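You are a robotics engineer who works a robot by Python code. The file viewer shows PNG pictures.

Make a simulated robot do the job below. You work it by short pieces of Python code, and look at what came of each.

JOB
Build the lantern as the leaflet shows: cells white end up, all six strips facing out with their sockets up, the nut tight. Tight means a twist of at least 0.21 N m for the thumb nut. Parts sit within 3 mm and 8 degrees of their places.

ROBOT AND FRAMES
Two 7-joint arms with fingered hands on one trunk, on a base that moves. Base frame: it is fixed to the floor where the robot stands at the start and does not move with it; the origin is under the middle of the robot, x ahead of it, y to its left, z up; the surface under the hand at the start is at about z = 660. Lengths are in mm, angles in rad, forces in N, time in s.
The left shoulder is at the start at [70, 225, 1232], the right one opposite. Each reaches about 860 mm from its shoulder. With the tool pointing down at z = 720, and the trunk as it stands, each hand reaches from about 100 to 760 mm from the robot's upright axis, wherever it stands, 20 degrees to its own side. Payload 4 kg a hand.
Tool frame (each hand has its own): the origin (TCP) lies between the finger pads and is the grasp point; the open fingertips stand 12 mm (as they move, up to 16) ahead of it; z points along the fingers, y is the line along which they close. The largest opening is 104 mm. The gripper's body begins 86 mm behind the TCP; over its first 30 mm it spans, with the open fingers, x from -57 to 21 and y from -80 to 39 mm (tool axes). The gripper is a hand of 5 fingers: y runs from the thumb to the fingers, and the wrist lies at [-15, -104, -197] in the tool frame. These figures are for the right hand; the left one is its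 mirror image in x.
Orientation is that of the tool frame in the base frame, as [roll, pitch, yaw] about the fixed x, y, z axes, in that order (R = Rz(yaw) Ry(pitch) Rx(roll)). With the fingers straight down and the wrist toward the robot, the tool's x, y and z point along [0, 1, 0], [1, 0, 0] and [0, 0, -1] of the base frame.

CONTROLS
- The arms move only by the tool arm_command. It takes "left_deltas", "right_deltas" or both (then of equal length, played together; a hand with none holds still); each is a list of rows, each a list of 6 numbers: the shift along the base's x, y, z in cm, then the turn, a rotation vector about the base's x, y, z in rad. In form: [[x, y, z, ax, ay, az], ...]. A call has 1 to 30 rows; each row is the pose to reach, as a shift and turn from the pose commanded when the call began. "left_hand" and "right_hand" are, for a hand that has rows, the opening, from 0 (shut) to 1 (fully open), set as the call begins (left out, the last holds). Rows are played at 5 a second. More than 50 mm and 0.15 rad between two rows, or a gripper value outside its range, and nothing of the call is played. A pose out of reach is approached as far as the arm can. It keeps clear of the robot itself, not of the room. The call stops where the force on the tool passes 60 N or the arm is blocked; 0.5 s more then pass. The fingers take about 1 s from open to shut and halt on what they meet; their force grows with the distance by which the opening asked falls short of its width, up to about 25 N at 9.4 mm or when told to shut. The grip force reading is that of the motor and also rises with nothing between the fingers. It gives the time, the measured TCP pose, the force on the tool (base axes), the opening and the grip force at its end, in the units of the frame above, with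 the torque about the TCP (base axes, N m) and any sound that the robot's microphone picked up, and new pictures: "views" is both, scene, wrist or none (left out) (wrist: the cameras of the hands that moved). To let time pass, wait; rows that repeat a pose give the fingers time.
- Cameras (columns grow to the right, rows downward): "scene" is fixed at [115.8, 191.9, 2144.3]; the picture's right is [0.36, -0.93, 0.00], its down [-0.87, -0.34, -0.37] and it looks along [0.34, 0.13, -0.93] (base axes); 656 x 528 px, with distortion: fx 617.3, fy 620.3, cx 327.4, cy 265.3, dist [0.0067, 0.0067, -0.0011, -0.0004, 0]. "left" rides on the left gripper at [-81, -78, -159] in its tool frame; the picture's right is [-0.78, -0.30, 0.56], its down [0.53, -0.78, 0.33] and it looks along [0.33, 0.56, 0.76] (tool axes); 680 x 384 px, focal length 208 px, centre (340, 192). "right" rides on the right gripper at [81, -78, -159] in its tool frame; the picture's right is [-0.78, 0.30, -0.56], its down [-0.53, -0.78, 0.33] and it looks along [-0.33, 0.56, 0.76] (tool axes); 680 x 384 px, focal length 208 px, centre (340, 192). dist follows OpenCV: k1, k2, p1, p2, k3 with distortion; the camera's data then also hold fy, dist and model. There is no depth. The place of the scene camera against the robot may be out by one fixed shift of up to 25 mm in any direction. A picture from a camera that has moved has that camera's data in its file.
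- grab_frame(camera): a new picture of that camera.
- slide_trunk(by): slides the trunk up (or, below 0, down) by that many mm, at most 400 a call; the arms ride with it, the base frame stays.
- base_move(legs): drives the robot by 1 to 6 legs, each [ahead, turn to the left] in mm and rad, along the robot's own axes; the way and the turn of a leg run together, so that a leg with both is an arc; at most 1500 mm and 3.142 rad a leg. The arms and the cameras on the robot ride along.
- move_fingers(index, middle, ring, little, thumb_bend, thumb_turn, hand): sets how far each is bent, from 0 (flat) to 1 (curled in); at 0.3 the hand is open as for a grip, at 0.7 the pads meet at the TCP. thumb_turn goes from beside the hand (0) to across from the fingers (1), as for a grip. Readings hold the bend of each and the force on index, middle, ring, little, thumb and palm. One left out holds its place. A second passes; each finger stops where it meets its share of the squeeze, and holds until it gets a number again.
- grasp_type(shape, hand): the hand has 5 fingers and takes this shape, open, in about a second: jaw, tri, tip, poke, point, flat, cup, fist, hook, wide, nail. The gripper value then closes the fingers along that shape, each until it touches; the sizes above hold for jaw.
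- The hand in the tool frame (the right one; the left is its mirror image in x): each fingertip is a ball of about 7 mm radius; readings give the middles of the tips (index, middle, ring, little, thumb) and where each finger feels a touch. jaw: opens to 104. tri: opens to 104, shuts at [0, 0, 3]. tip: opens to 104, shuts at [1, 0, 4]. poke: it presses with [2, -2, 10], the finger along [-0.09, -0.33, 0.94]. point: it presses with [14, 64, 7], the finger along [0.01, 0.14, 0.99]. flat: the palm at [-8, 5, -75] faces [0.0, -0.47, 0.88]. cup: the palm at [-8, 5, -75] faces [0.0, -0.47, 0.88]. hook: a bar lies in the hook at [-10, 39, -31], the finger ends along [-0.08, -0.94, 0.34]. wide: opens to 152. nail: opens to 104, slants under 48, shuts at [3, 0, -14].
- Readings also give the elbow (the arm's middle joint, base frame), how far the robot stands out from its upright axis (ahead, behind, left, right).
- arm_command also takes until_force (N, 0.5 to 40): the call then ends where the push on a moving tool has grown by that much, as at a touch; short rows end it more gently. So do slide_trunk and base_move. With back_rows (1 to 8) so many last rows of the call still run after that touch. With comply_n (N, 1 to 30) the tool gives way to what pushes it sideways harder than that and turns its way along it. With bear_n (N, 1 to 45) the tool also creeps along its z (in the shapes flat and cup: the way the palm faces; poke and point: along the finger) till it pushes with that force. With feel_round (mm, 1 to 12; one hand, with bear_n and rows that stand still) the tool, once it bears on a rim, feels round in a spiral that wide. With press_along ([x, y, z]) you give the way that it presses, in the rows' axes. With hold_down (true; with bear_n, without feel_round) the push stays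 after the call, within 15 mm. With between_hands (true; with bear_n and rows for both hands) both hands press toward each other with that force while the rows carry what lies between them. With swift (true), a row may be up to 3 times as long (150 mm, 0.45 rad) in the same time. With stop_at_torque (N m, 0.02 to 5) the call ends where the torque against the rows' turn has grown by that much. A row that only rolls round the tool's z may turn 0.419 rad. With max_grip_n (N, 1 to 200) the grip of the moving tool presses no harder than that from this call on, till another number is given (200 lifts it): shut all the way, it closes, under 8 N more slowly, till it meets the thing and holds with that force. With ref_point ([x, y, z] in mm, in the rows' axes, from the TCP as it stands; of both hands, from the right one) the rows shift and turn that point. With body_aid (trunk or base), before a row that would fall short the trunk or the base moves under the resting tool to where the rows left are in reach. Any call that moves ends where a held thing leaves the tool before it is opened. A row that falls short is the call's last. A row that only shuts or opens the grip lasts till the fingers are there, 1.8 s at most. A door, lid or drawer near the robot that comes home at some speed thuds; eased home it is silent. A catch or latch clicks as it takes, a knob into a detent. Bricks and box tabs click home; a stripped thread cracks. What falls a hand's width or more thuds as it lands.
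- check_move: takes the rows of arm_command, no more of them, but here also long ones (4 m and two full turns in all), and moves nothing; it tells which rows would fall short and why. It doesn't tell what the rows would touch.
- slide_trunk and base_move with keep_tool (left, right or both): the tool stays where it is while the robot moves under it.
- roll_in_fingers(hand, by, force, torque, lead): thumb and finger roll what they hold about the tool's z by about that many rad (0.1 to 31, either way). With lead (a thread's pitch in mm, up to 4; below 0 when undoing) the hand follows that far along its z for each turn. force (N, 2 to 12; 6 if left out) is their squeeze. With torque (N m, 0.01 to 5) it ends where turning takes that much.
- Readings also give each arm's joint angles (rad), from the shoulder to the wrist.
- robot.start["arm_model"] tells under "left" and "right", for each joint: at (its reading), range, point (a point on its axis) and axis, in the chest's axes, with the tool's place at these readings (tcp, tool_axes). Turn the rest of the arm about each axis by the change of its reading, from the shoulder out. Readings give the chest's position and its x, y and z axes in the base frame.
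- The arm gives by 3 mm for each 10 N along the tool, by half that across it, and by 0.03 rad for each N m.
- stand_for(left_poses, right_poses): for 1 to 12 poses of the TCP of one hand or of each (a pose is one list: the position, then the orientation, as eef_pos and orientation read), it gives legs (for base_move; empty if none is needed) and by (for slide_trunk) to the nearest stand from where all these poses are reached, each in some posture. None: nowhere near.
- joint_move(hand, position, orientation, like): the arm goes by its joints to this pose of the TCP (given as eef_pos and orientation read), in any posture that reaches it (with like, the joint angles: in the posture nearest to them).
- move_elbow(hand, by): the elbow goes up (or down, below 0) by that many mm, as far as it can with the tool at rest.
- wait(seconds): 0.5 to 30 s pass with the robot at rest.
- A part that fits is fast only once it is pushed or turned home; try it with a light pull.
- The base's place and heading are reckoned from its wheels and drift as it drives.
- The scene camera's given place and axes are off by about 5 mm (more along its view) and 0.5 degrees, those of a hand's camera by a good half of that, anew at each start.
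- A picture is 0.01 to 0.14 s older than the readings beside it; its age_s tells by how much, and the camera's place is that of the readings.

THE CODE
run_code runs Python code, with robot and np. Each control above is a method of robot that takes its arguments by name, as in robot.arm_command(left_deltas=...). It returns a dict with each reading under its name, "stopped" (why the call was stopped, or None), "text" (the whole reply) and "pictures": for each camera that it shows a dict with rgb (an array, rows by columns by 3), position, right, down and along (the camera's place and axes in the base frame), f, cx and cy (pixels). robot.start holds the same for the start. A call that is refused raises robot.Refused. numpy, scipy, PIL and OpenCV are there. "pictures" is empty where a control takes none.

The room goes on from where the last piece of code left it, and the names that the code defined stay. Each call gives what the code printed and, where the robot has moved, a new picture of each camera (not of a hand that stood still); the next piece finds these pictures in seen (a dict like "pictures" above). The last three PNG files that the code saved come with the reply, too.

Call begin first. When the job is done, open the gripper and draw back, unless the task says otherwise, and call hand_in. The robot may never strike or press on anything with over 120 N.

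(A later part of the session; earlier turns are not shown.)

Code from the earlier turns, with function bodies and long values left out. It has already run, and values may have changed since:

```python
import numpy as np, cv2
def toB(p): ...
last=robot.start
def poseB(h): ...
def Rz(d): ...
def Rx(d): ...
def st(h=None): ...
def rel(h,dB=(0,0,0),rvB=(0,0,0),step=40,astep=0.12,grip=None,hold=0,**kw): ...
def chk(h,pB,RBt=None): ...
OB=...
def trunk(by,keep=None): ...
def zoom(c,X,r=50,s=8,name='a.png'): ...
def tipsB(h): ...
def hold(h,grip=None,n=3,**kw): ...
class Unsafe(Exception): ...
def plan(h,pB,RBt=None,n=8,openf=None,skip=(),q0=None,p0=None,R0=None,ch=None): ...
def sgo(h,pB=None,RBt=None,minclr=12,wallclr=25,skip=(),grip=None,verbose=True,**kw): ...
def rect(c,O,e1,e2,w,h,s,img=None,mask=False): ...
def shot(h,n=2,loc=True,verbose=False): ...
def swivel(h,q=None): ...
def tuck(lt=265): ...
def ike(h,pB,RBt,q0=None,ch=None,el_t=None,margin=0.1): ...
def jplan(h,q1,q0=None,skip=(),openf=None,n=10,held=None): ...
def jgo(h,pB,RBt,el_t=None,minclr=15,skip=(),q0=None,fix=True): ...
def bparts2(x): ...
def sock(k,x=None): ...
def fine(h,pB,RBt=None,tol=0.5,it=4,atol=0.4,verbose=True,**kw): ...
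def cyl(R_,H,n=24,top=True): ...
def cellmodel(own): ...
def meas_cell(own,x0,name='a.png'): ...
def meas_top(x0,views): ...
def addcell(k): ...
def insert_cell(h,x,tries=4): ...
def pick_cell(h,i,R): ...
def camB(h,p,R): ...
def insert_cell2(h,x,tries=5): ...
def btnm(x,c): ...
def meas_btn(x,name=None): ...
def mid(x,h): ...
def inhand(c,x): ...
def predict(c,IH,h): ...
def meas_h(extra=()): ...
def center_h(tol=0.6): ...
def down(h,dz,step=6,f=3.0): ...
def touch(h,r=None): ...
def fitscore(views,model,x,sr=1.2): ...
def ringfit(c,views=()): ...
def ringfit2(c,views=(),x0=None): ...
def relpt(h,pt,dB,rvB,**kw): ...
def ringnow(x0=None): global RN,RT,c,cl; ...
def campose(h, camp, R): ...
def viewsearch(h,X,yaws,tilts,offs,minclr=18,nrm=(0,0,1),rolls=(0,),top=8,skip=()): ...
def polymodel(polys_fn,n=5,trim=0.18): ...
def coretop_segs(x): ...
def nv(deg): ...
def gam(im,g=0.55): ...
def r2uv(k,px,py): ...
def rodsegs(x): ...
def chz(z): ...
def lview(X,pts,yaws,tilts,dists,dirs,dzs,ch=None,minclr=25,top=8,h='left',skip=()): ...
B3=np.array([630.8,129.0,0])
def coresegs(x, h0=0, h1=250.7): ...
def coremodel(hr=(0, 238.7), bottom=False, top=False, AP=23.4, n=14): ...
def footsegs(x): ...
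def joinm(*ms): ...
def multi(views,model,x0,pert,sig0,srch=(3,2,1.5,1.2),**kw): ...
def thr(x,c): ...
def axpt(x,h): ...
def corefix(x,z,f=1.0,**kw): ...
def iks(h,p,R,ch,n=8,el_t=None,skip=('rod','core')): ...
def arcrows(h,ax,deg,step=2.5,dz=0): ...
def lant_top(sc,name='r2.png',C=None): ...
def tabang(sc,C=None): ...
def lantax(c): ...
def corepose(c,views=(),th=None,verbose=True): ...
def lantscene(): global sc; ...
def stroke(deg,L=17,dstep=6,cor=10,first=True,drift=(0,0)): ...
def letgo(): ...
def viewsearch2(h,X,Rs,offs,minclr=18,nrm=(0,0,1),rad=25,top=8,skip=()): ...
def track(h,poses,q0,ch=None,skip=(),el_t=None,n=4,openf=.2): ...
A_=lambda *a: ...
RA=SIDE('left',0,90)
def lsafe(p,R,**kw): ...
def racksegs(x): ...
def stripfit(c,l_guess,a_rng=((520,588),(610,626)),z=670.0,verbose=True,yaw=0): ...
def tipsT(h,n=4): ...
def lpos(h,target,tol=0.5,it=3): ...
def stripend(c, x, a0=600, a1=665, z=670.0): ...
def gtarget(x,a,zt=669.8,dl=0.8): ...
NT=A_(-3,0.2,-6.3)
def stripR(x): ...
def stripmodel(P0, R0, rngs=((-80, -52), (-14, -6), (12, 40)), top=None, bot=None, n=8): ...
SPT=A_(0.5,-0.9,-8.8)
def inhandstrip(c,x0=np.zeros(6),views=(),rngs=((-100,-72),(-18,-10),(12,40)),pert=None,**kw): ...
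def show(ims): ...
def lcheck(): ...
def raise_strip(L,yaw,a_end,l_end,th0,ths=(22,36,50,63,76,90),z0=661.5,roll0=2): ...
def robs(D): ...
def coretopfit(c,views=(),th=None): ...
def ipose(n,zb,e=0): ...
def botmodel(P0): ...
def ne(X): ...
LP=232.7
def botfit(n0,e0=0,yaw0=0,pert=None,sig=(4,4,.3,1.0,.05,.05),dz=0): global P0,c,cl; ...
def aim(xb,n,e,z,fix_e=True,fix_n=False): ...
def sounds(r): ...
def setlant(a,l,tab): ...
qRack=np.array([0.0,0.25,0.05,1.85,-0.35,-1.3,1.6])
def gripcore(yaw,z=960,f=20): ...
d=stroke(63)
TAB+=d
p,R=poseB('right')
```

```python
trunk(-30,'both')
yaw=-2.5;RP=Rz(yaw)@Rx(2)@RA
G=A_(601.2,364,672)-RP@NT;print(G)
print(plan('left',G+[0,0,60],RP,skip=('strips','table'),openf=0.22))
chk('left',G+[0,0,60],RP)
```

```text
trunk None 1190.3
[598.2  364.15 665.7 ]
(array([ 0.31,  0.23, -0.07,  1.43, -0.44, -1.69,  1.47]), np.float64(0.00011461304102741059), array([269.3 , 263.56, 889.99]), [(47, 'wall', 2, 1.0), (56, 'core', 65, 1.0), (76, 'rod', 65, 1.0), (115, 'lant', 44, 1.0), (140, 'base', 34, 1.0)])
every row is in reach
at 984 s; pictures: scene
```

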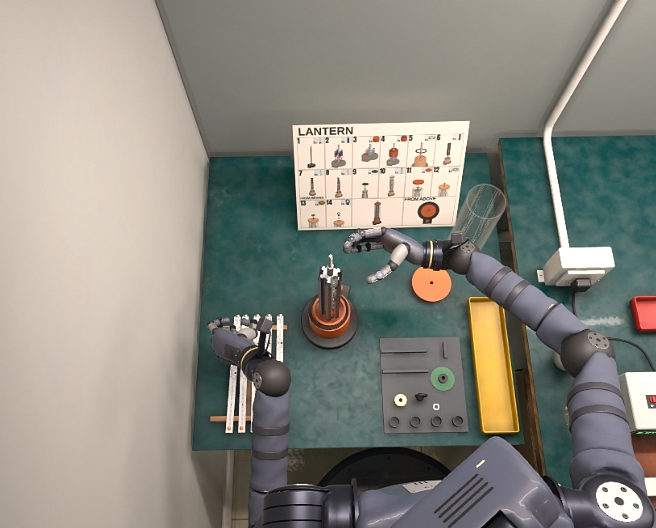

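```python
sgo('left',G+[0,0,60],RP,skip=('strips','table'),grip=0.19,minclr=10,wallclr=10)
sgo('left',G+[0,0,25],RP,skip=('strips','table'),minclr=5,wallclr=5,until_force=3,step=15)
c=shot('left',3)
for lg in (364,344.7,315.3,286,256.6): stripfit(c,lg,z=673.5,yaw=-2.5 if lg>360 else 0)
print(tipsB('left'))
```

```text
left [597.4 362.6 724.1] elb [272. 264. 886.] [(48, 'wall', 2), (55, 'core', 65)]
left [599.1 363.3 690.7] elb [270. 259. 887.] [(47, 'wall', 2), (56, 'core', 65)]
strip [363.3   -2.38  16.89] score 25
strip [343.05  -1.65  16.78] score 22
strip [313.74  -0.37  16.57] score 39
strip [284.89  -0.42  16.4 ] score 39
strip [256.01  -0.42  16.28] score 28
[[602.56 380.52 704.81]
 [591.7  358.43 737.04]
 [573.85 355.33 746.5 ]
 [562.56 353.57 752.91]
 [600.66 344.36 704.56]]
at 988 s; pictures: scene, left
```

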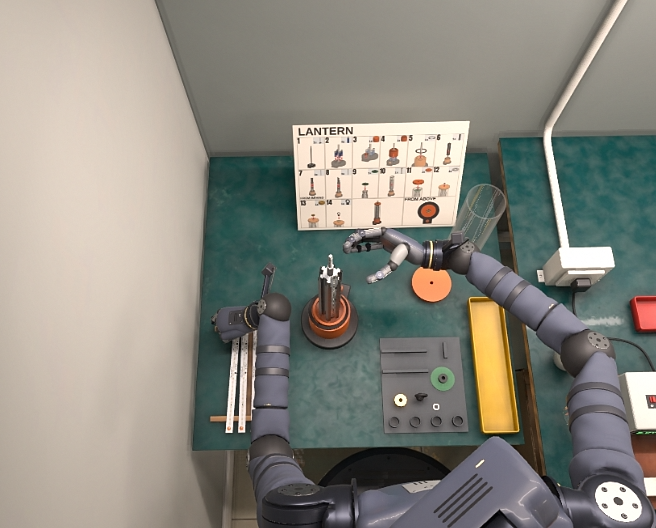

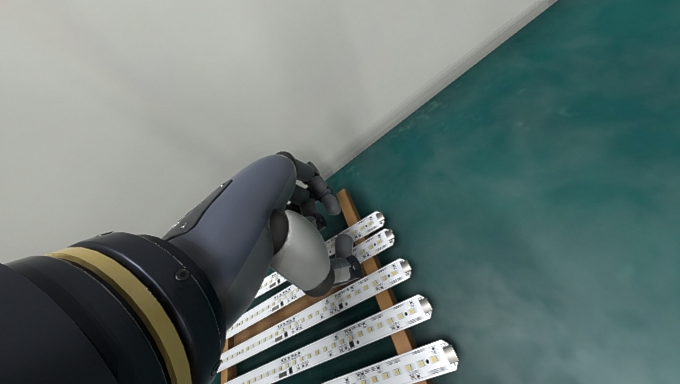

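```python
def idxloc():
    p,R=poseB('left');return R.T@(tipsB('left')[0]-p)
def drag(a,l,dl,R,da=0,zt=673.5,f=1.5,up=10):
    IL=idxloc();T=A_(a,l,zt+7+8)-R@IL
    sgo('left',T,R,skip=('strips','table'),minclr=5,wallclr=5,until_force=3,step=15)
    lpos('left',T);print('tips',tipsB('left')[[0,4]].round(1))
    r=rel('left',[0,0,-12],step=1,until_force=f);print(r['stopped'],tipsB('left')[0].round(1),toB(r['left_ft_force']).round(1));touch('left')
    if not r['stopped']:raise Unsafe('no touch')
    r=hold('left',None,n=3,bear_n=f+0.5);print(tipsB('left')[0].round(1),toB(r['left_ft_force']).round(1))
    r=rel('left',[da,dl,0],step=3,bear_n=f+0.5,hold=1);print(r['stopped'],tipsB('left')[0].round(1),toB(r['left_ft_force']).round(1));touch('left')
    r=rel('left',[0,0,up],step=5)
drag(601.2,363.3,13,Rz(0)@Rx(-4)@RA)
sgo('left',A_(598.2,376,665.7+25),Rz(0.5)@Rx(2)@RA,skip=('strips','table'),minclr=5,wallclr=5,until_force=3,step=15)
c=shot('left',3)
for lg in (376,343,313.7): stripfit(c,lg,z=673.5,yaw=0)
def rackview(c,z=673.5):
    return gam(rect(c,A_(660,430,z),A_(0,-1,0),A_(-1,0,0),200,200,4))
show([rackview(c)])
```

```text
left [598.  346.3 677.2] elb [270. 253. 886.] [(56, 'core', 65), (61, 'wall', 2)]
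tips [[604.5 363.4 689.5]
 [604.2 327.4 693.1]]
  >> stopped in row 12 (left hand): the force on the tool changed by as much as was asked; the commanded pose now lies on the row's line, as far along as the tool got
stopped in row 12 (left hand): the force on the tool changed by as much as was asked; the commanded pose now lies on the row's line, as far along as the tool got [601.8 362.8 681.3] [-0.3  0.2  2.3]
['left_touch: [[-5.8, 21.7, -6.7], -, -, -, -]'] gap 20.0 ff [1.6, 0.1, 0.1, 0.0, 0.0, 0.0] tips [-2.8, 17.3, -13.8] [-2.4, -18.4, -14.5]
[602.8 361.9 681.1] [-0.4 -0.2  2.6]
None [601.2 376.8 680. ] [-0.3 -0.6  1.9]
['left_touch: [[-4.8, 22.1, -7.0], -, -, -, -]'] gap 20.1 ff [2.1, 0.1, 0.0, 0.1, 0.1, 0.0] tips [-2.2, 18.3, -12.9] [-2.4, -18.4, -14.5]
left [597.6 375.2 691.2] elb [274. 265. 888.] [(35, 'wall', 2), (65, 'core', 65)]
strip [372.98   0.41  17.02] score 22
strip [343.89  -0.4   16.76] score 26
strip [314.89  -0.36  16.55] score 38
at 999 s; pictures: scene, left, p4.png
```

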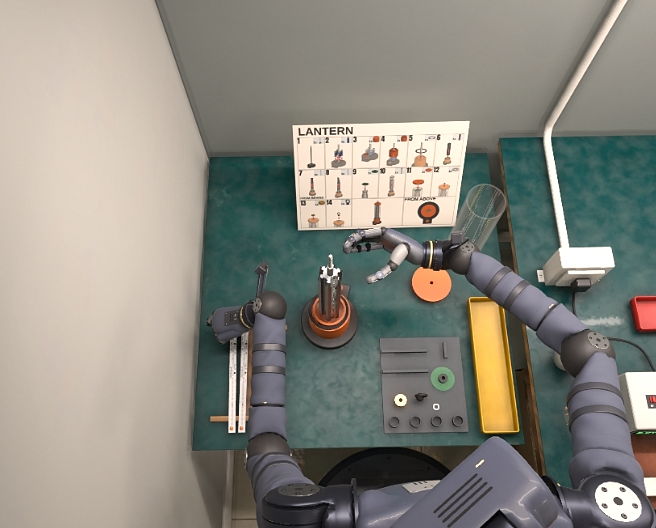

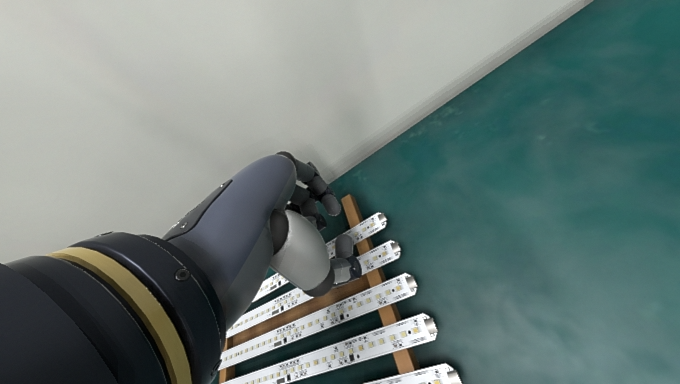

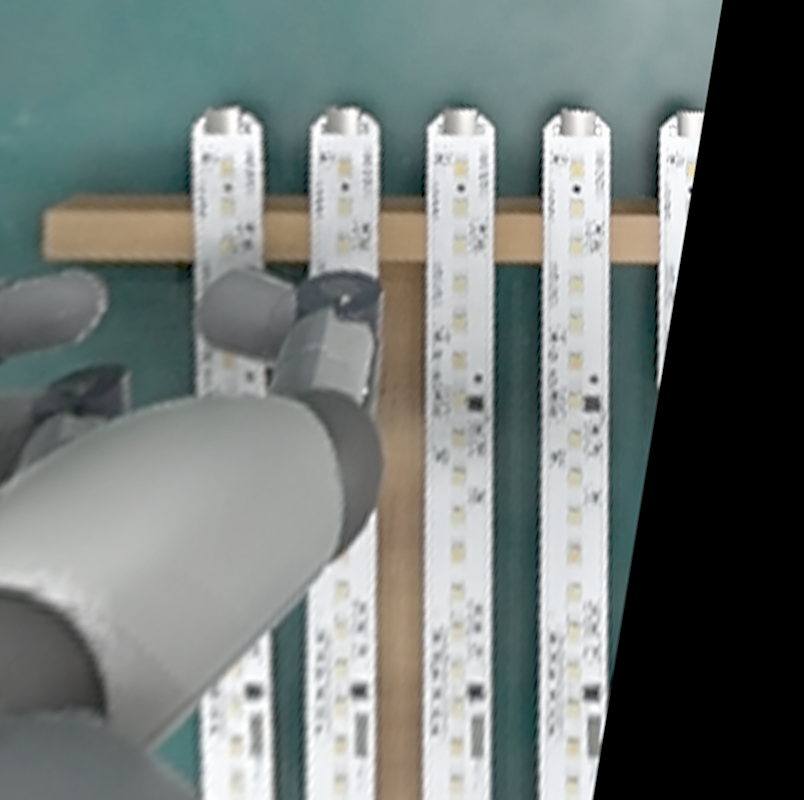

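```python
def nailpick(l,yaw,a=601.2):
    RP=Rz(yaw)@Rx(2)@RA;G=A_(a,l,672)-RP@NT
    sgo('left',G+[0,0,7],RP,skip=('strips','table'),minclr=-5,wallclr=2,until_force=3,step=8,grip=0.19)
    lpos('left',G+[0,0,6],tol=0.4);print('tips',tipsB('left')[[0,4]].round(1))
    r=rel('left',[0,0,-9],step=1,until_force=2);print(bool(r['stopped']),poseB('left')[0].round(1),G.round(1));touch('left')
    if not r['stopped']:raise Unsafe('no touch')
    r=hold('left',None,n=3,bear_n=3);print(poseB('left')[0].round(1),tipsB('left')[[0,4]].round(1));touch('left')
    r=hold('left',0.0,n=6,bear_n=3,max_grip_n=5);print(poseB('left')[0].round(1));touch('left')
    r=rel('left',[0,0,8],step=4,hold=1);touch('left')
    r=hold('left',0.0,n=4,max_grip_n=9);touch('left');st('left')
nailpick(372.6,0.4)
c=shot('left',2);p,R=poseB('left');show([gam(zoom(c,p+R@SPT,r=50,s=8,name=None))])
```

```text
left [599.  371.5 672.6] elb [275. 261. 887.] [(38, 'wall', 2), (62, 'core', 65)]
tips [[600.6 388.  687.8]
 [600.3 353.4 686.7]]
  >> stopped in row 8 (left hand): the force on the tool changed by as much as was asked; the commanded pose now lies on the row's line, as far along as the tool got
True [599.5 370.3 667.4] [598.2 372.6 665.7]
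['left_touch: [-, -, -, -, [-2.0, -18.9, -7.7]]'] gap 20.2 ff [0.0, 0.0, 0.0, 0.0, 0.9, 0.0] tips [-2.8, 16.2, -14.5] [-3.1, -16.8, -14.6]
[599.1 370.9 666.5] [[602.  386.5 681.6]
 [602.1 352.3 680.9]]
['left_touch: [-, -, -, -, [-0.3, -20.0, -8.2]]'] gap 20.8 ff [0.0, 0.1, 0.1, 0.0, 3.0, 0.0] tips [-2.8, 16.2, -14.5] [-2.9, -18.0, -15.1]
[598.6 371.5 664. ]
['left_touch: [[-1.8, 3.2, -11.6], -, -, -, [-2.9, -2.0, -11.9]]'] gap 2.3 ff [2.0, 0.0, 0.0, 0.1, 2.1, 0.0] tips [-3.9, 9.7, -14.9] [-2.9, -4.1, -17.5]
  >> stopped in row 3 (left hand): the held thing left the tool; the commanded pose is now the measured one
[] gap 0.5 ff [0.0, 0.0, 0.0, 0.1, 0.0, 0.1] tips [-3.7, 7.8, -14.3] [-2.6, -4.3, -16.4]
[] gap 0.0 ff [0.1, 0.1, 0.1, 0.0, 0.1, 0.0] tips [-3.7, 7.8, -14.3] [-2.6, -4.3, -16.4]
left B [597.82 371.63 669.1 ] z [-0.003, 0.04, -0.999] y [-0.001, 0.999, 0.04] F [-0.06  0.89  0.7 ] T [0.01, -0.0, 0.02] gap 0.0 gf 9.0 ff [0.1, 0.1, 0.1, 0.0, 0.1, 0.0] elb [274.2  260.35 890.5 ] q [0.32, 0.22, -0.08, 1.24, -0.46, -1.57, 1.59]
at 1010 s; pictures: scene, left, p5.png
```

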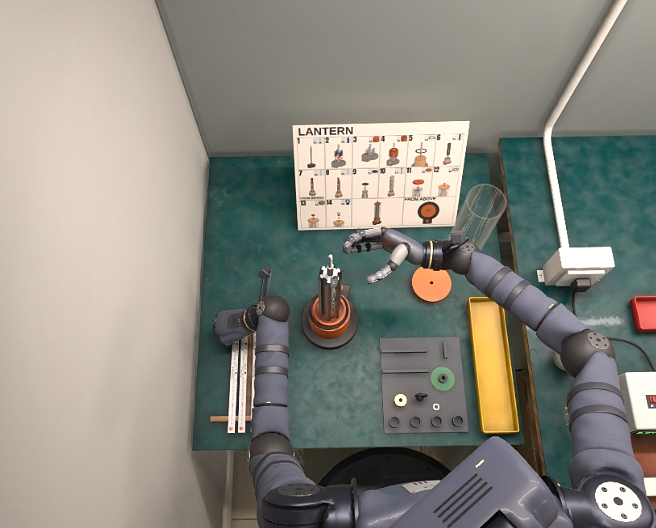

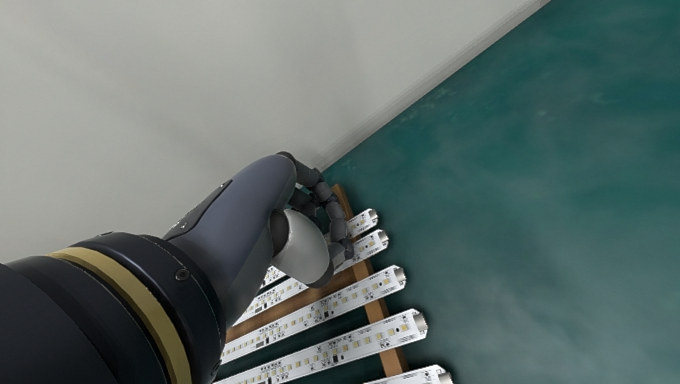

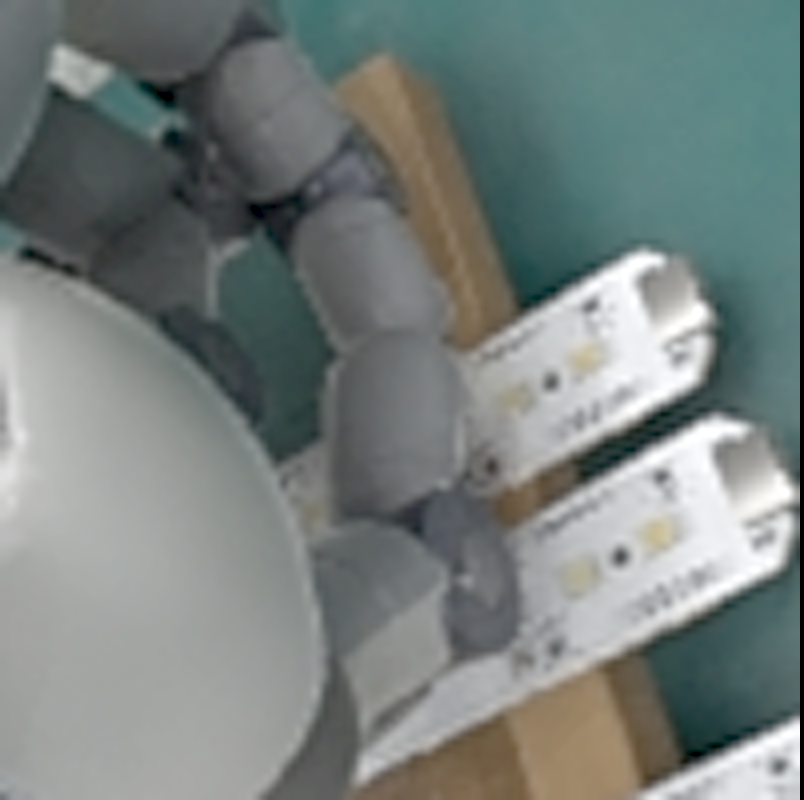

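```python
rel('left',[0,0,10],step=5);hold('left',0.19,n=4)
sgo('left',A_(598.2,376,665.7+25),Rz(0.5)@Rx(2)@RA,skip=('strips','table'),minclr=5,wallclr=5,until_force=3,step=15)
c=shot('left',3)
for lg in (372,343,313.7): stripfit(c,lg,z=673.5,yaw=0)
show([rackview(c)])
```

```text
left [598.4 376.2 692.8] elb [275. 262. 889.] [(35, 'wall', 2), (64, 'core', 65)]
strip [372.64  -4.22  15.54] score 14
strip [344.54  -0.45  16.71] score 28
strip [314.8   -0.39  16.48] score 39
at 1013 s; pictures: scene, left, p6.png
```

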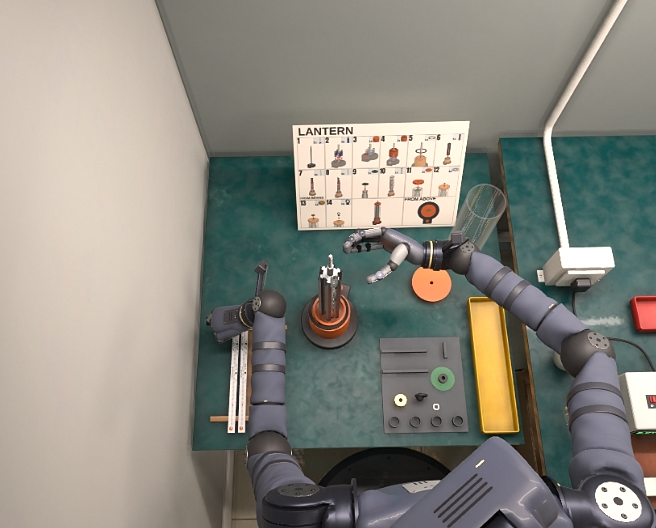

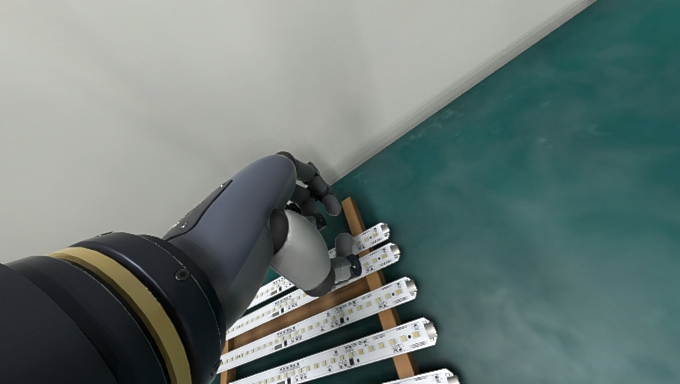

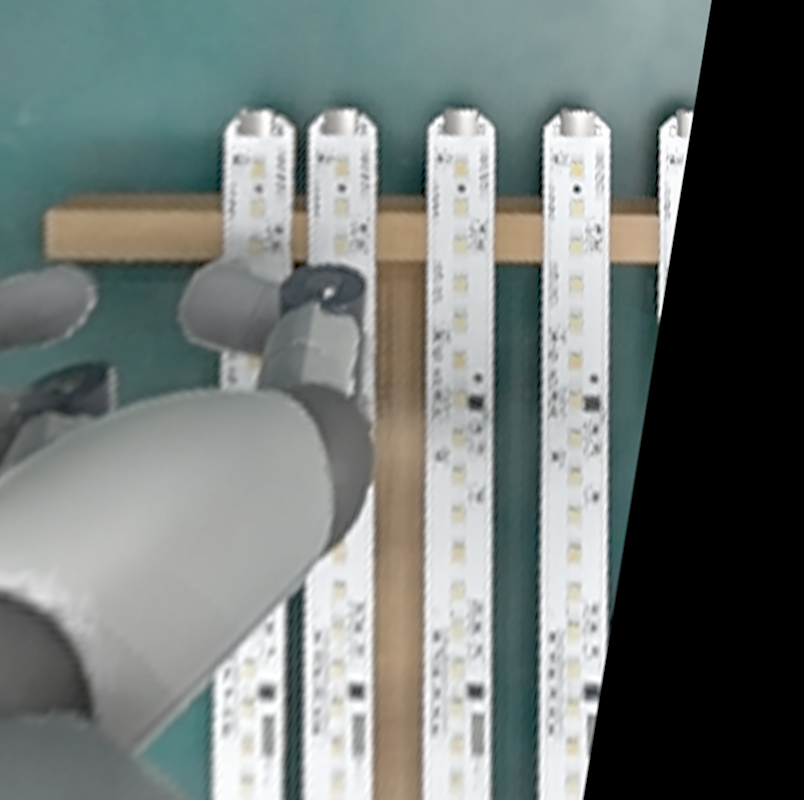

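```python
drag(601.2,365.5,20,Rz(0)@Rx(-4)@RA)
def racklook(l,ls,a=598.2,yaw=0.5):
    global c
    sgo('left',A_(a,l,665.7+25),Rz(yaw)@Rx(2)@RA,skip=('strips','table'),minclr=5,wallclr=5,until_force=3,step=15)
    c=shot('left',3)
    o=[stripfit(c,lg,z=673.5,yaw=y_) for lg,y_ in ls]
    show([rackview(c)]);return o
racklook(382,[(381,2),(344,0)])
```

```text
left [597.6 348.9 674.8] elb [274. 257. 889.] [(59, 'core', 65), (59, 'wall', 2)]
tips [[602.2 364.8 688.5]
 [601.6 331.2 693.3]]
  >> stopped in row 11 (left hand): the force on the tool changed by as much as was asked; the commanded pose now lies on the row's line, as far along as the tool got
stopped in row 11 (left hand): the force on the tool changed by as much as was asked; the commanded pose now lies on the row's line, as far along as the tool got [602.5 364.6 681.6] [-0.5 -0.7  0.5]
['left_touch: [[-5.7, 21.2, -7.3], -, -, -, -]'] gap 19.2 ff [0.6, 0.0, 0.1, 0.0, 0.1, 0.0] tips [-3.2, 17.0, -14.1] [-2.2, -17.1, -15.2]
[602.6 364.8 681.1] [0.  1.6 3.5]
None [602.7 385.9 680.5] [ 0.1 -0.6  2.6]
['left_touch: [[-6.4, 18.1, -7.6], -, -, -, -]'] gap 18.9 ff [2.6, 0.1, 0.0, 0.0, 0.0, 0.0] tips [-3.2, 17.0, -14.1] [-2.0, -18.0, -15.0]
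left [600.1 382.3 688.8] elb [273. 269. 888.] [(30, 'wall', 2), (71, 'core', 65)]
strip [377.86   3.34  17.06] score 22
strip [344.26  -0.33  16.66] score 30
at 1025 s; pictures: scene, left, p0.png
```

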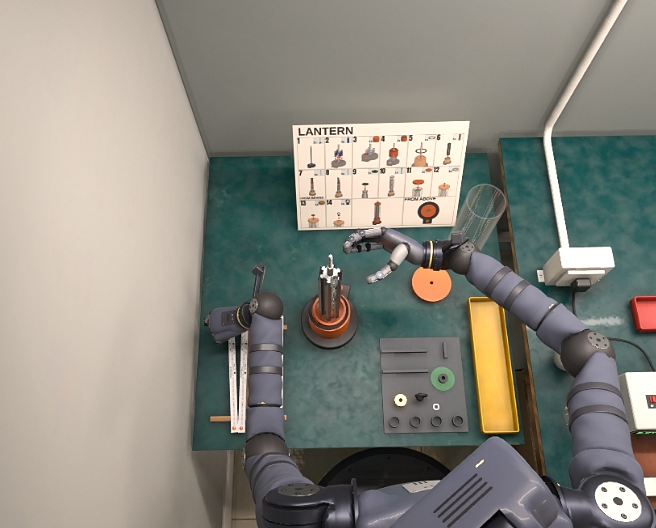

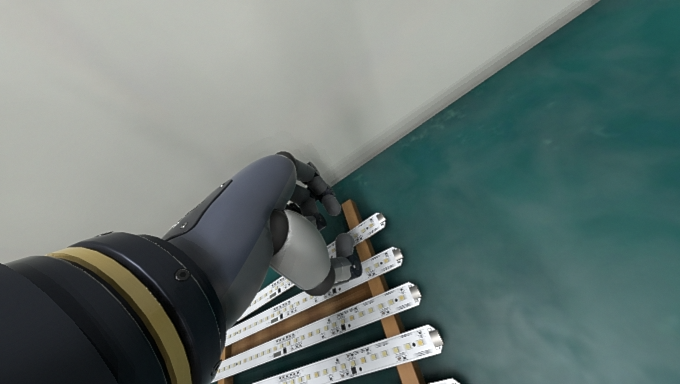

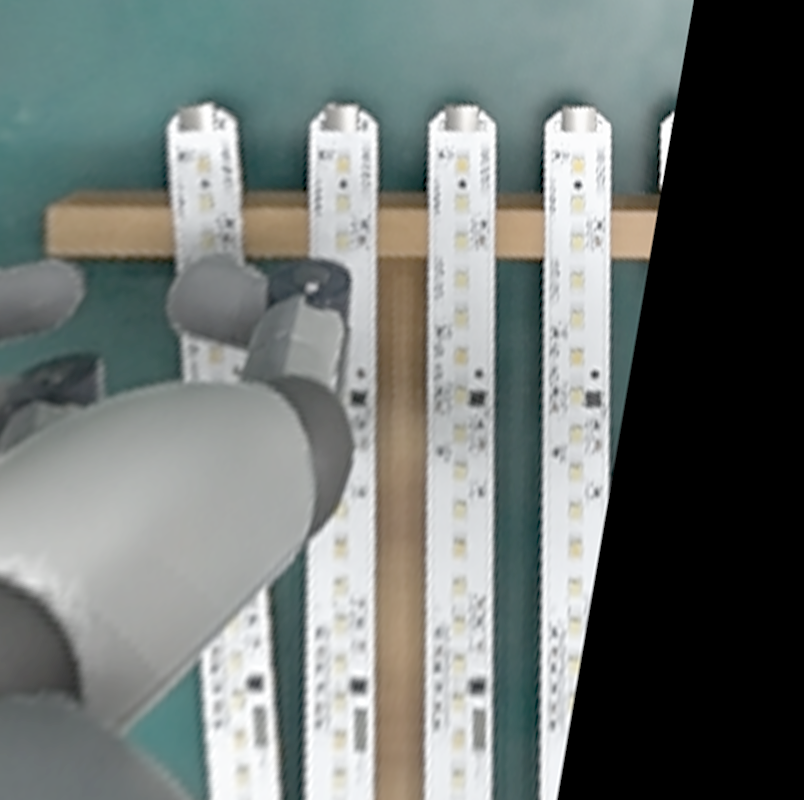

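```python
def naildown(l,yaw,a=601.2,roll=2):
    RP=Rz(yaw)@Rx(roll)@RA;G=A_(a,l,672)-RP@NT
    sgo('left',G+[0,0,7],RP,skip=('strips','table'),minclr=-5,wallclr=2,until_force=3,step=8,grip=0.19)
    lpos('left',G+[0,0,4.5],tol=0.4,it=4);print('tips',tipsB('left')[[0,4]].round(1))
    r=rel('left',[0,0,-8],step=1,until_force=2);print(bool(r['stopped']),poseB('left')[0].round(1),G.round(1));touch('left')
    if not r['stopped']:raise Unsafe('no touch')
    r=hold('left',None,n=4,bear_n=3);print(poseB('left')[0].round(1),tipsB('left')[[0,4]].round(1));touch('left')
def nailshut():
    r=hold('left',0.0,n=6,bear_n=3,max_grip_n=5);print(poseB('left')[0].round(1));touch('left')
    if last['left_finger_gap']<9:raise Unsafe('rolled')
    r=rel('left',[0,0,8],step=4,hold=1);touch('left')
    r=hold('left',0.0,n=4,max_grip_n=9);touch('left');st('left')
naildown(378,3.3)
```

```text
left [596.5 377.  673.8] elb [278. 260. 886.] [(35, 'wall', 2), (64, 'core', 65)]
tips [[599.1 393.7 685.2]
 [600.9 358.9 686. ]]
  >> stopped in row 8 (left hand): the force on the tool changed by as much as was asked; the commanded pose now lies on the row's line, as far along as the tool got
True [596.8 376.9 666.6] [598.2 377.8 665.7]
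['left_touch: [-, -, -, -, [-0.8, -25.4, -9.9]]'] gap 20.2 ff [0.0, 0.0, 0.0, 0.1, 0.5, 0.1] tips [-2.2, 16.8, -12.9] [-2.2, -17.7, -15.2]
[597.2 376.6 665.6] [[598.4 393.  679. ]
 [600.5 358.5 680.2]]
['left_touch: [-, -, -, -, [-1.8, -25.1, -9.1]]'] gap 20.1 ff [0.0, 0.0, 0.0, 0.1, 2.9, 0.0] tips [-2.2, 16.8, -12.9] [-2.2, -17.7, -15.2]
at 1032 s; pictures: scene, left
```

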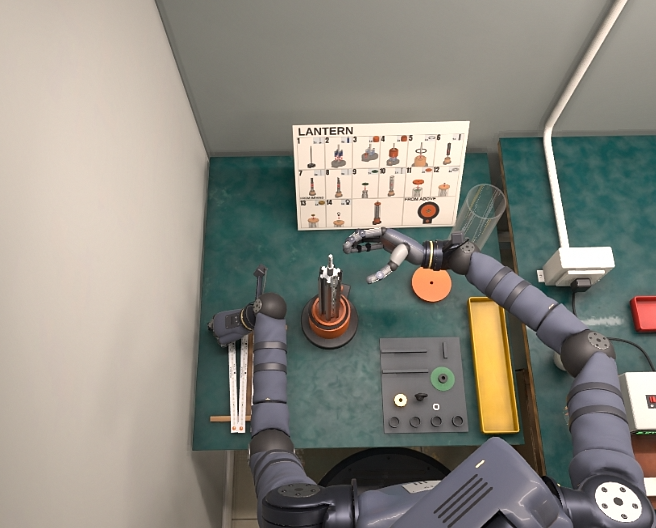

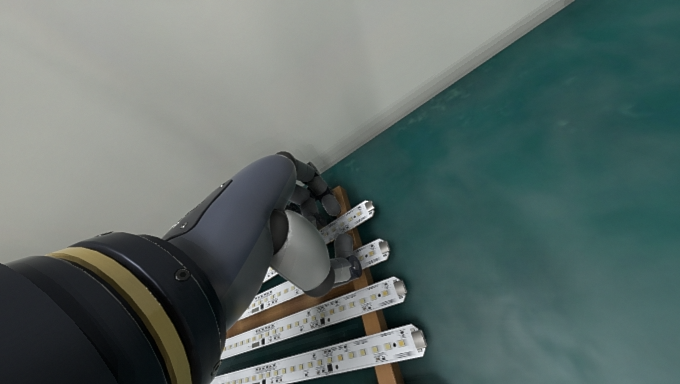

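```python
rel('left',[0,0,12],step=4)
drag(601.2,378,14,Rz(0)@Rx(-3)@RA)
o=racklook(386,[(386,5),(344,0)])
```

```text
left [598.  359.7 675.4] elb [270. 258. 887.] [(49, 'wall', 2), (65, 'core', 65)]
tips [[598.7 377.7 687.7]
 [598.8 343.3 691.6]]
  >> stopped in row 10 (left hand): the force on the tool changed by as much as was asked; the commanded pose now lies on the row's line, as far along as the tool got
stopped in row 10 (left hand): the force on the tool changed by as much as was asked; the commanded pose now lies on the row's line, as far along as the tool got [599.8 378.2 681. ] [ 0.4 -0.1  1.1]
['left_touch: [[-4.9, 20.2, -6.4], -, -, -, -]'] gap 19.4 ff [0.7, 0.0, 0.0, 0.0, 0.0, 0.0] tips [-1.8, 16.7, -13.9] [-2.2, -17.7, -15.2]
[599.7 378.5 680.7] [-0.   0.4  2.1]
None [600.6 392.5 681.9] [-0.2 -0.4  2.4]
['left_touch: [[-5.9, 21.2, -6.8], -, -, -, -]'] gap 19.5 ff [2.5, 0.1, 0.0, 0.1, 0.0, 0.0] tips [-1.8, 16.7, -13.9] [-2.7, -17.6, -14.0]
left [599.9 384.1 690.7] elb [274. 264. 886.] [(27, 'wall', 2), (73, 'core', 65)]
strip [385.2    5.74  17.07] score 24
strip [341.86  -0.65  16.62] score 33
at 1043 s; pictures: scene, left, p1.png
```

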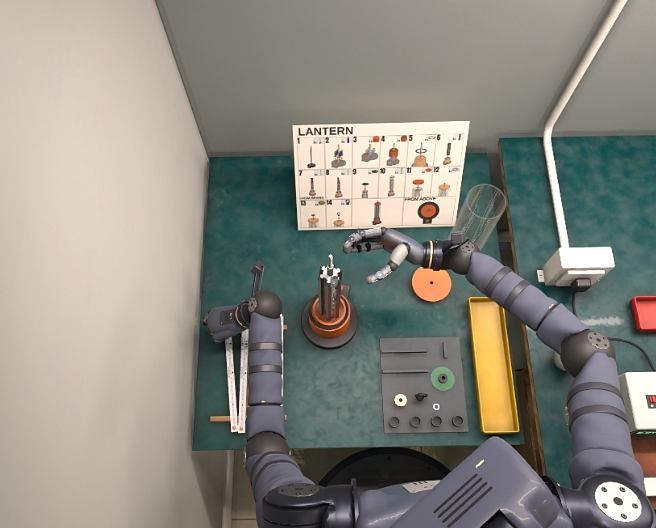

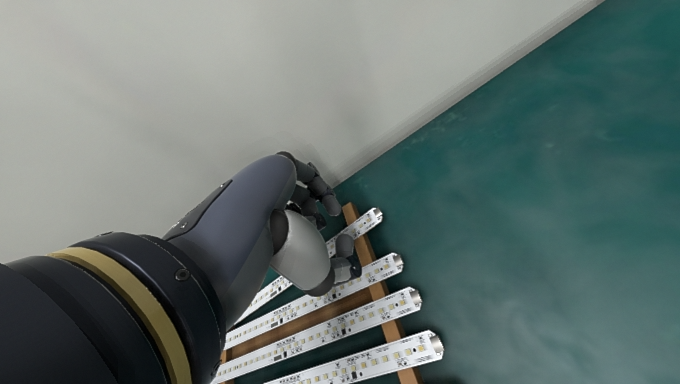

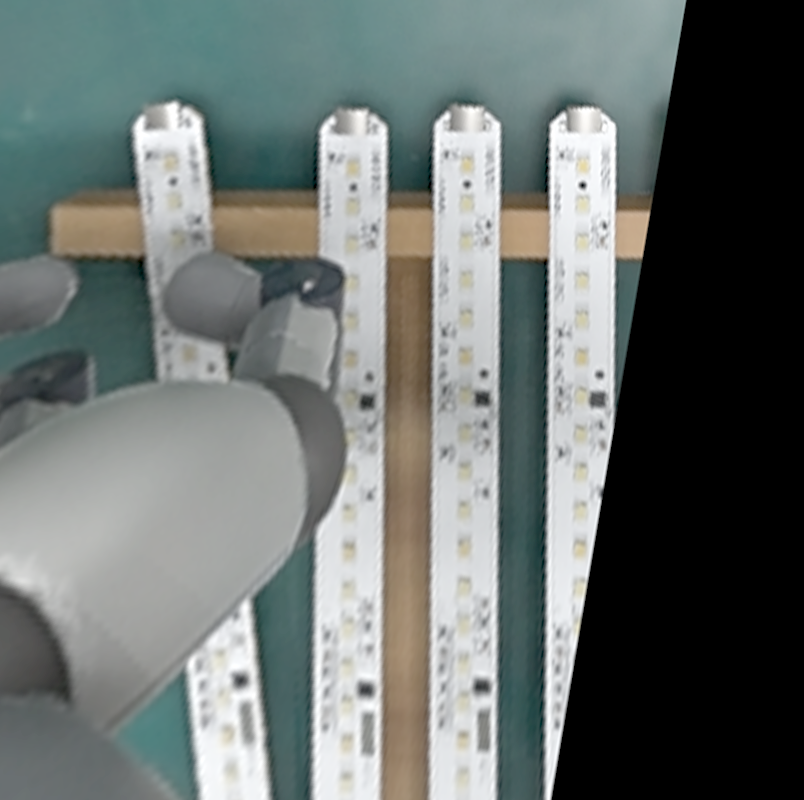

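```python
naildown(385.8,5.7,a=601.7)
```

```text
left [598.3 387.8 673.8] elb [286. 257. 893.] [(23, 'wall', 2), (73, 'core', 65)]
tips [[599.1 401.8 684.8]
 [603.6 367.3 684.2]]
  >> stopped in row 8 (left hand): the force on the tool changed by as much as was asked; the commanded pose now lies on the row's line, as far along as the tool got
True [599.7 385.2 665.6] [598.7 385.5 665.7]
[] gap 20.9 ff [0.1, 0.0, 0.0, 0.1, 0.0, 0.1] tips [-3.3, 16.9, -14.2] [-1.8, -18.0, -15.5]
[600.  385.6 666.4] [[601.5 402.3 681.2]
 [603.8 368.  680.7]]
['left_touch: [-, -, -, -, [-1.0, -19.0, -7.9]]'] gap 20.4 ff [0.0, 0.0, 0.1, 0.1, 3.0, 0.1] tips [-3.3, 16.9, -14.2] [-2.1, -17.4, -14.9]
at 1050 s; pictures: scene, left
```

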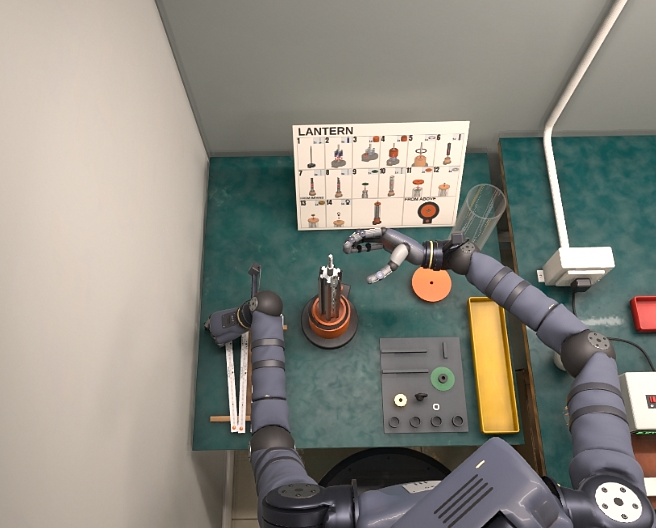

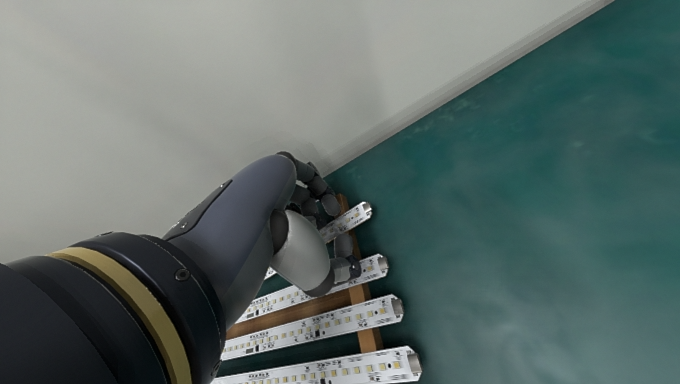

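```python
def level(n=5,f=3):
    for k in range(n):
        ff=last['left_finger forces'];p,R=poseB('left');print('roll',round(np.degrees(np.arcsin(R[2,1])),1),'z',p.round(1),'index',ff[0],'thumb',ff[4])
        if min(ff[0],ff[4])>0.7:break
        s=-1 if ff[0]<ff[4] else 1
        relpt('left',p+R@NT,[0,0,0],np.radians(0.8*s)*(-R[:,0]),hold=3,bear_n=f)
    touch('left')
level()
```

```text
roll 2.0 z [600.  385.6 666.4] index 0.0 thumb 3.0
roll 0.9 z [599.3 385.8 664.4] index 0.0 thumb 3.0
roll 0.3 z [600.  386.  664.4] index 1.8 thumb 1.9
['left_touch: [[-5.9, 12.7, -7.9], -, -, -, [-1.6, -17.1, -7.0]]'] gap 20.6 ff [1.8, 0.0, 0.0, 0.1, 1.9, 0.1] tips [-3.3, 16.9, -14.2] [-2.6, -18.0, -14.5]
at 1052 s; pictures: scene
```

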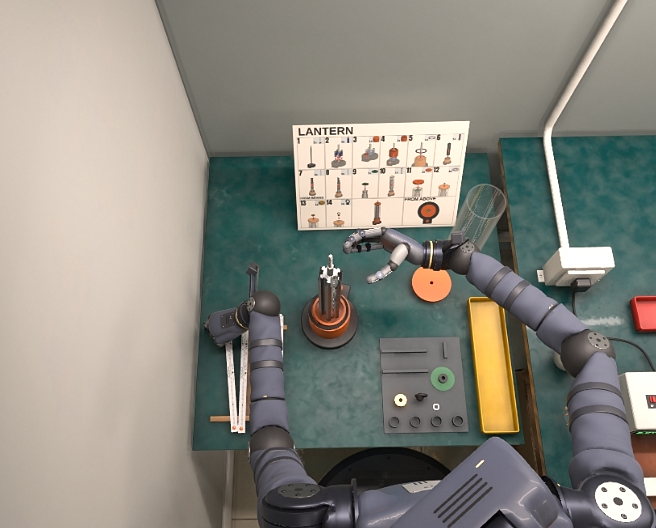

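```python
nailshut()
c=shot('left',2);p,R=poseB('left');show([gam(zoom(c,p+R@SPT,r=50,s=8,name=None))])
```

```text
[599.6 386.1 664.7]
['left_touch: [[-1.7, 9.1, -7.4], -, -, -, [0.9, -9.0, -6.3]]'] gap 10.8 ff [7.7, 0.0, 0.0, 0.0, 5.3, 0.0] tips [-4.3, 12.9, -13.0] [-3.4, -13.8, -15.5]
['left_touch: [[0.9, 6.9, -7.2], -, -, -, [1.5, -8.7, -6.5]]'] gap 9.5 ff [4.4, 0.0, 0.1, 0.0, 4.4, 0.1] tips [-4.3, 12.9, -13.0] [-3.4, -13.8, -15.5]
['left_touch: [[0.8, 6.5, -6.8], -, -, -, [1.5, -9.8, -7.2]]'] gap 9.0 ff [9.1, 0.0, 0.1, 0.0, 9.5, 0.1] tips [-3.1, 10.4, -13.3] [-1.9, -15.4, -14.4]
left B [598.59 386.35 672.1 ] z [0.005, 0.008, -1.0] y [-0.102, 0.995, 0.008] F [ 0.5 -0.1  0.5] T [0.04, 0.02, 0.01] gap 9.0 gf 8.3 ff [9.1, 0.0, 0.1, 0.0, 9.5, 0.1] elb [283.27 259.   889.5 ] q [0.35, 0.21, -0.01, 1.2, -0.45, -1.59, 1.62]
at 1055 s; pictures: scene, left, p2.png
```

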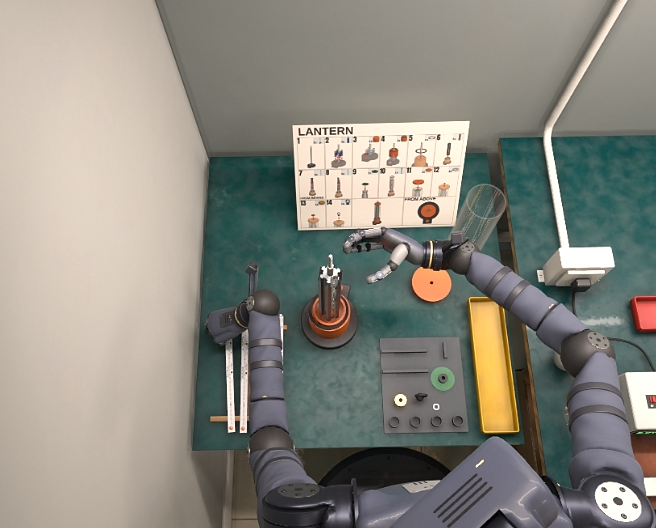

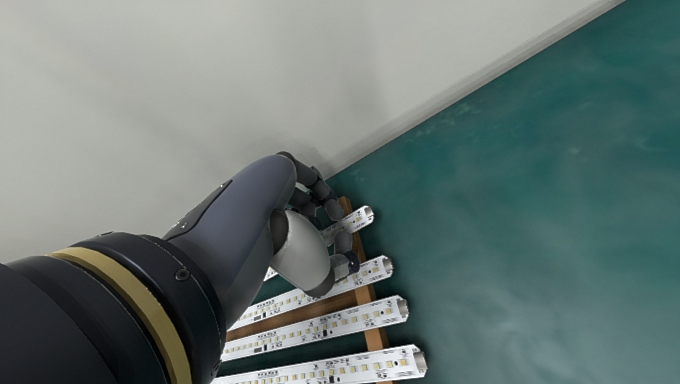

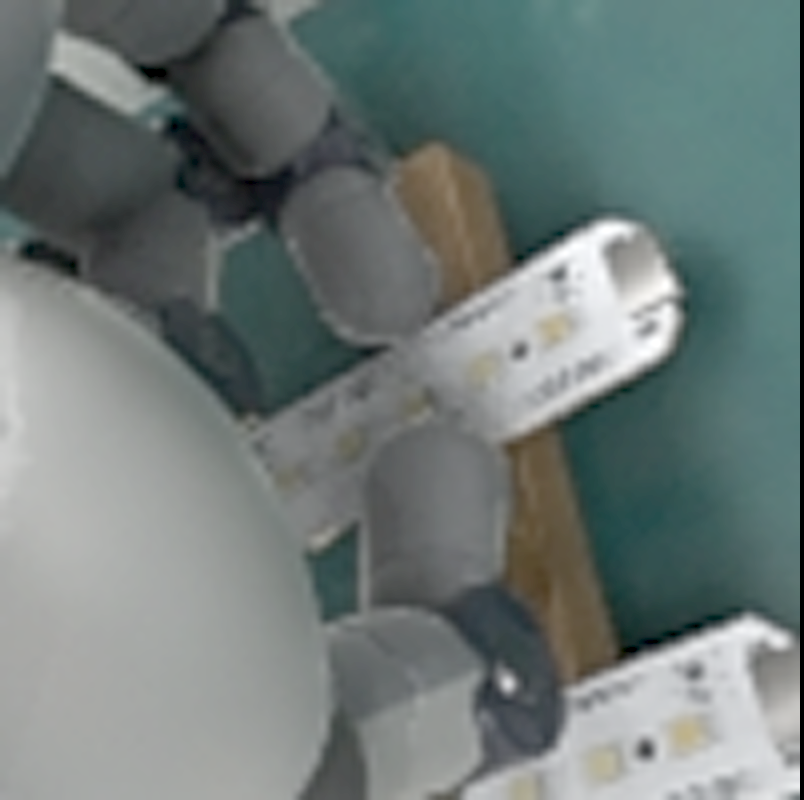

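```python
SPT=np.array([1.0,-1.5,-7.5]);LP=248
raise_strip(LP,4,580,374,2,ths=(10,22,32,42,52,63,76,90),roll0=-0.4)
touch('left')
```

```text
10 [599. 385. 698.] elb [247. 263. 877.] q [ 0.23  0.22  0.01  1.43 -0.44 -1.53  1.65] 6.8 [0.1, 0.0, 0.0, 0.1, 0.1, 0.1]
Traceback (most recent call last):
  File "code241", line 2, in <module>
    raise_strip(LP,4,580,374,2,ths=(10,22,32,42,52,63,76,90),roll0=-0.4)
    ~~~~~~~~~~~^^^^^^^^^^^^^^^^^^^^^^^^^^^^^^^^^^^^^^^^^^^^^^^^^^^^^^^^^
  File "code209", line 13, in raise_strip
    if last['left_finger forces'][0]<2:raise Unsafe('lost')
                                       ^^^^^^^^^^^^^^^^^^^^
Unsafe: lost
at 1057 s; pictures: scene, left
```

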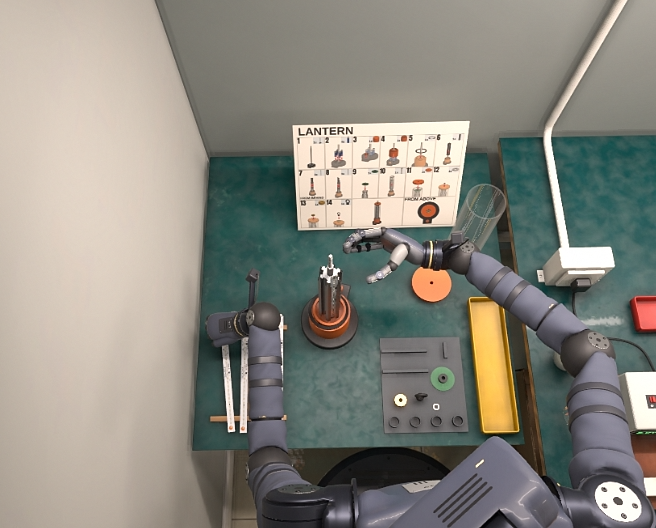

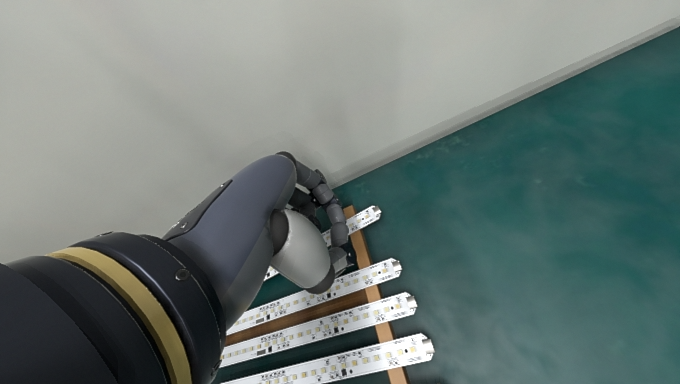

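```python
hold('left',0.19,n=4)
o=racklook(384,[(395,6),(342,0)])
sc=shot('scene',2);show([gam(rect(sc,A_(660,440,673.5),A_(0,-1,0),A_(-1,0,0),220,340,2.4))])
```

```text
left [597.7 385.1 690.1] elb [275. 264. 886.] [(29, 'wall', 2), (72, 'core', 65)]
strip [396.13   5.94  17.11] score 24
strip [343.07   0.3   16.56] score 31
at 1059 s; pictures: scene, left, p3.png, p4.png
```

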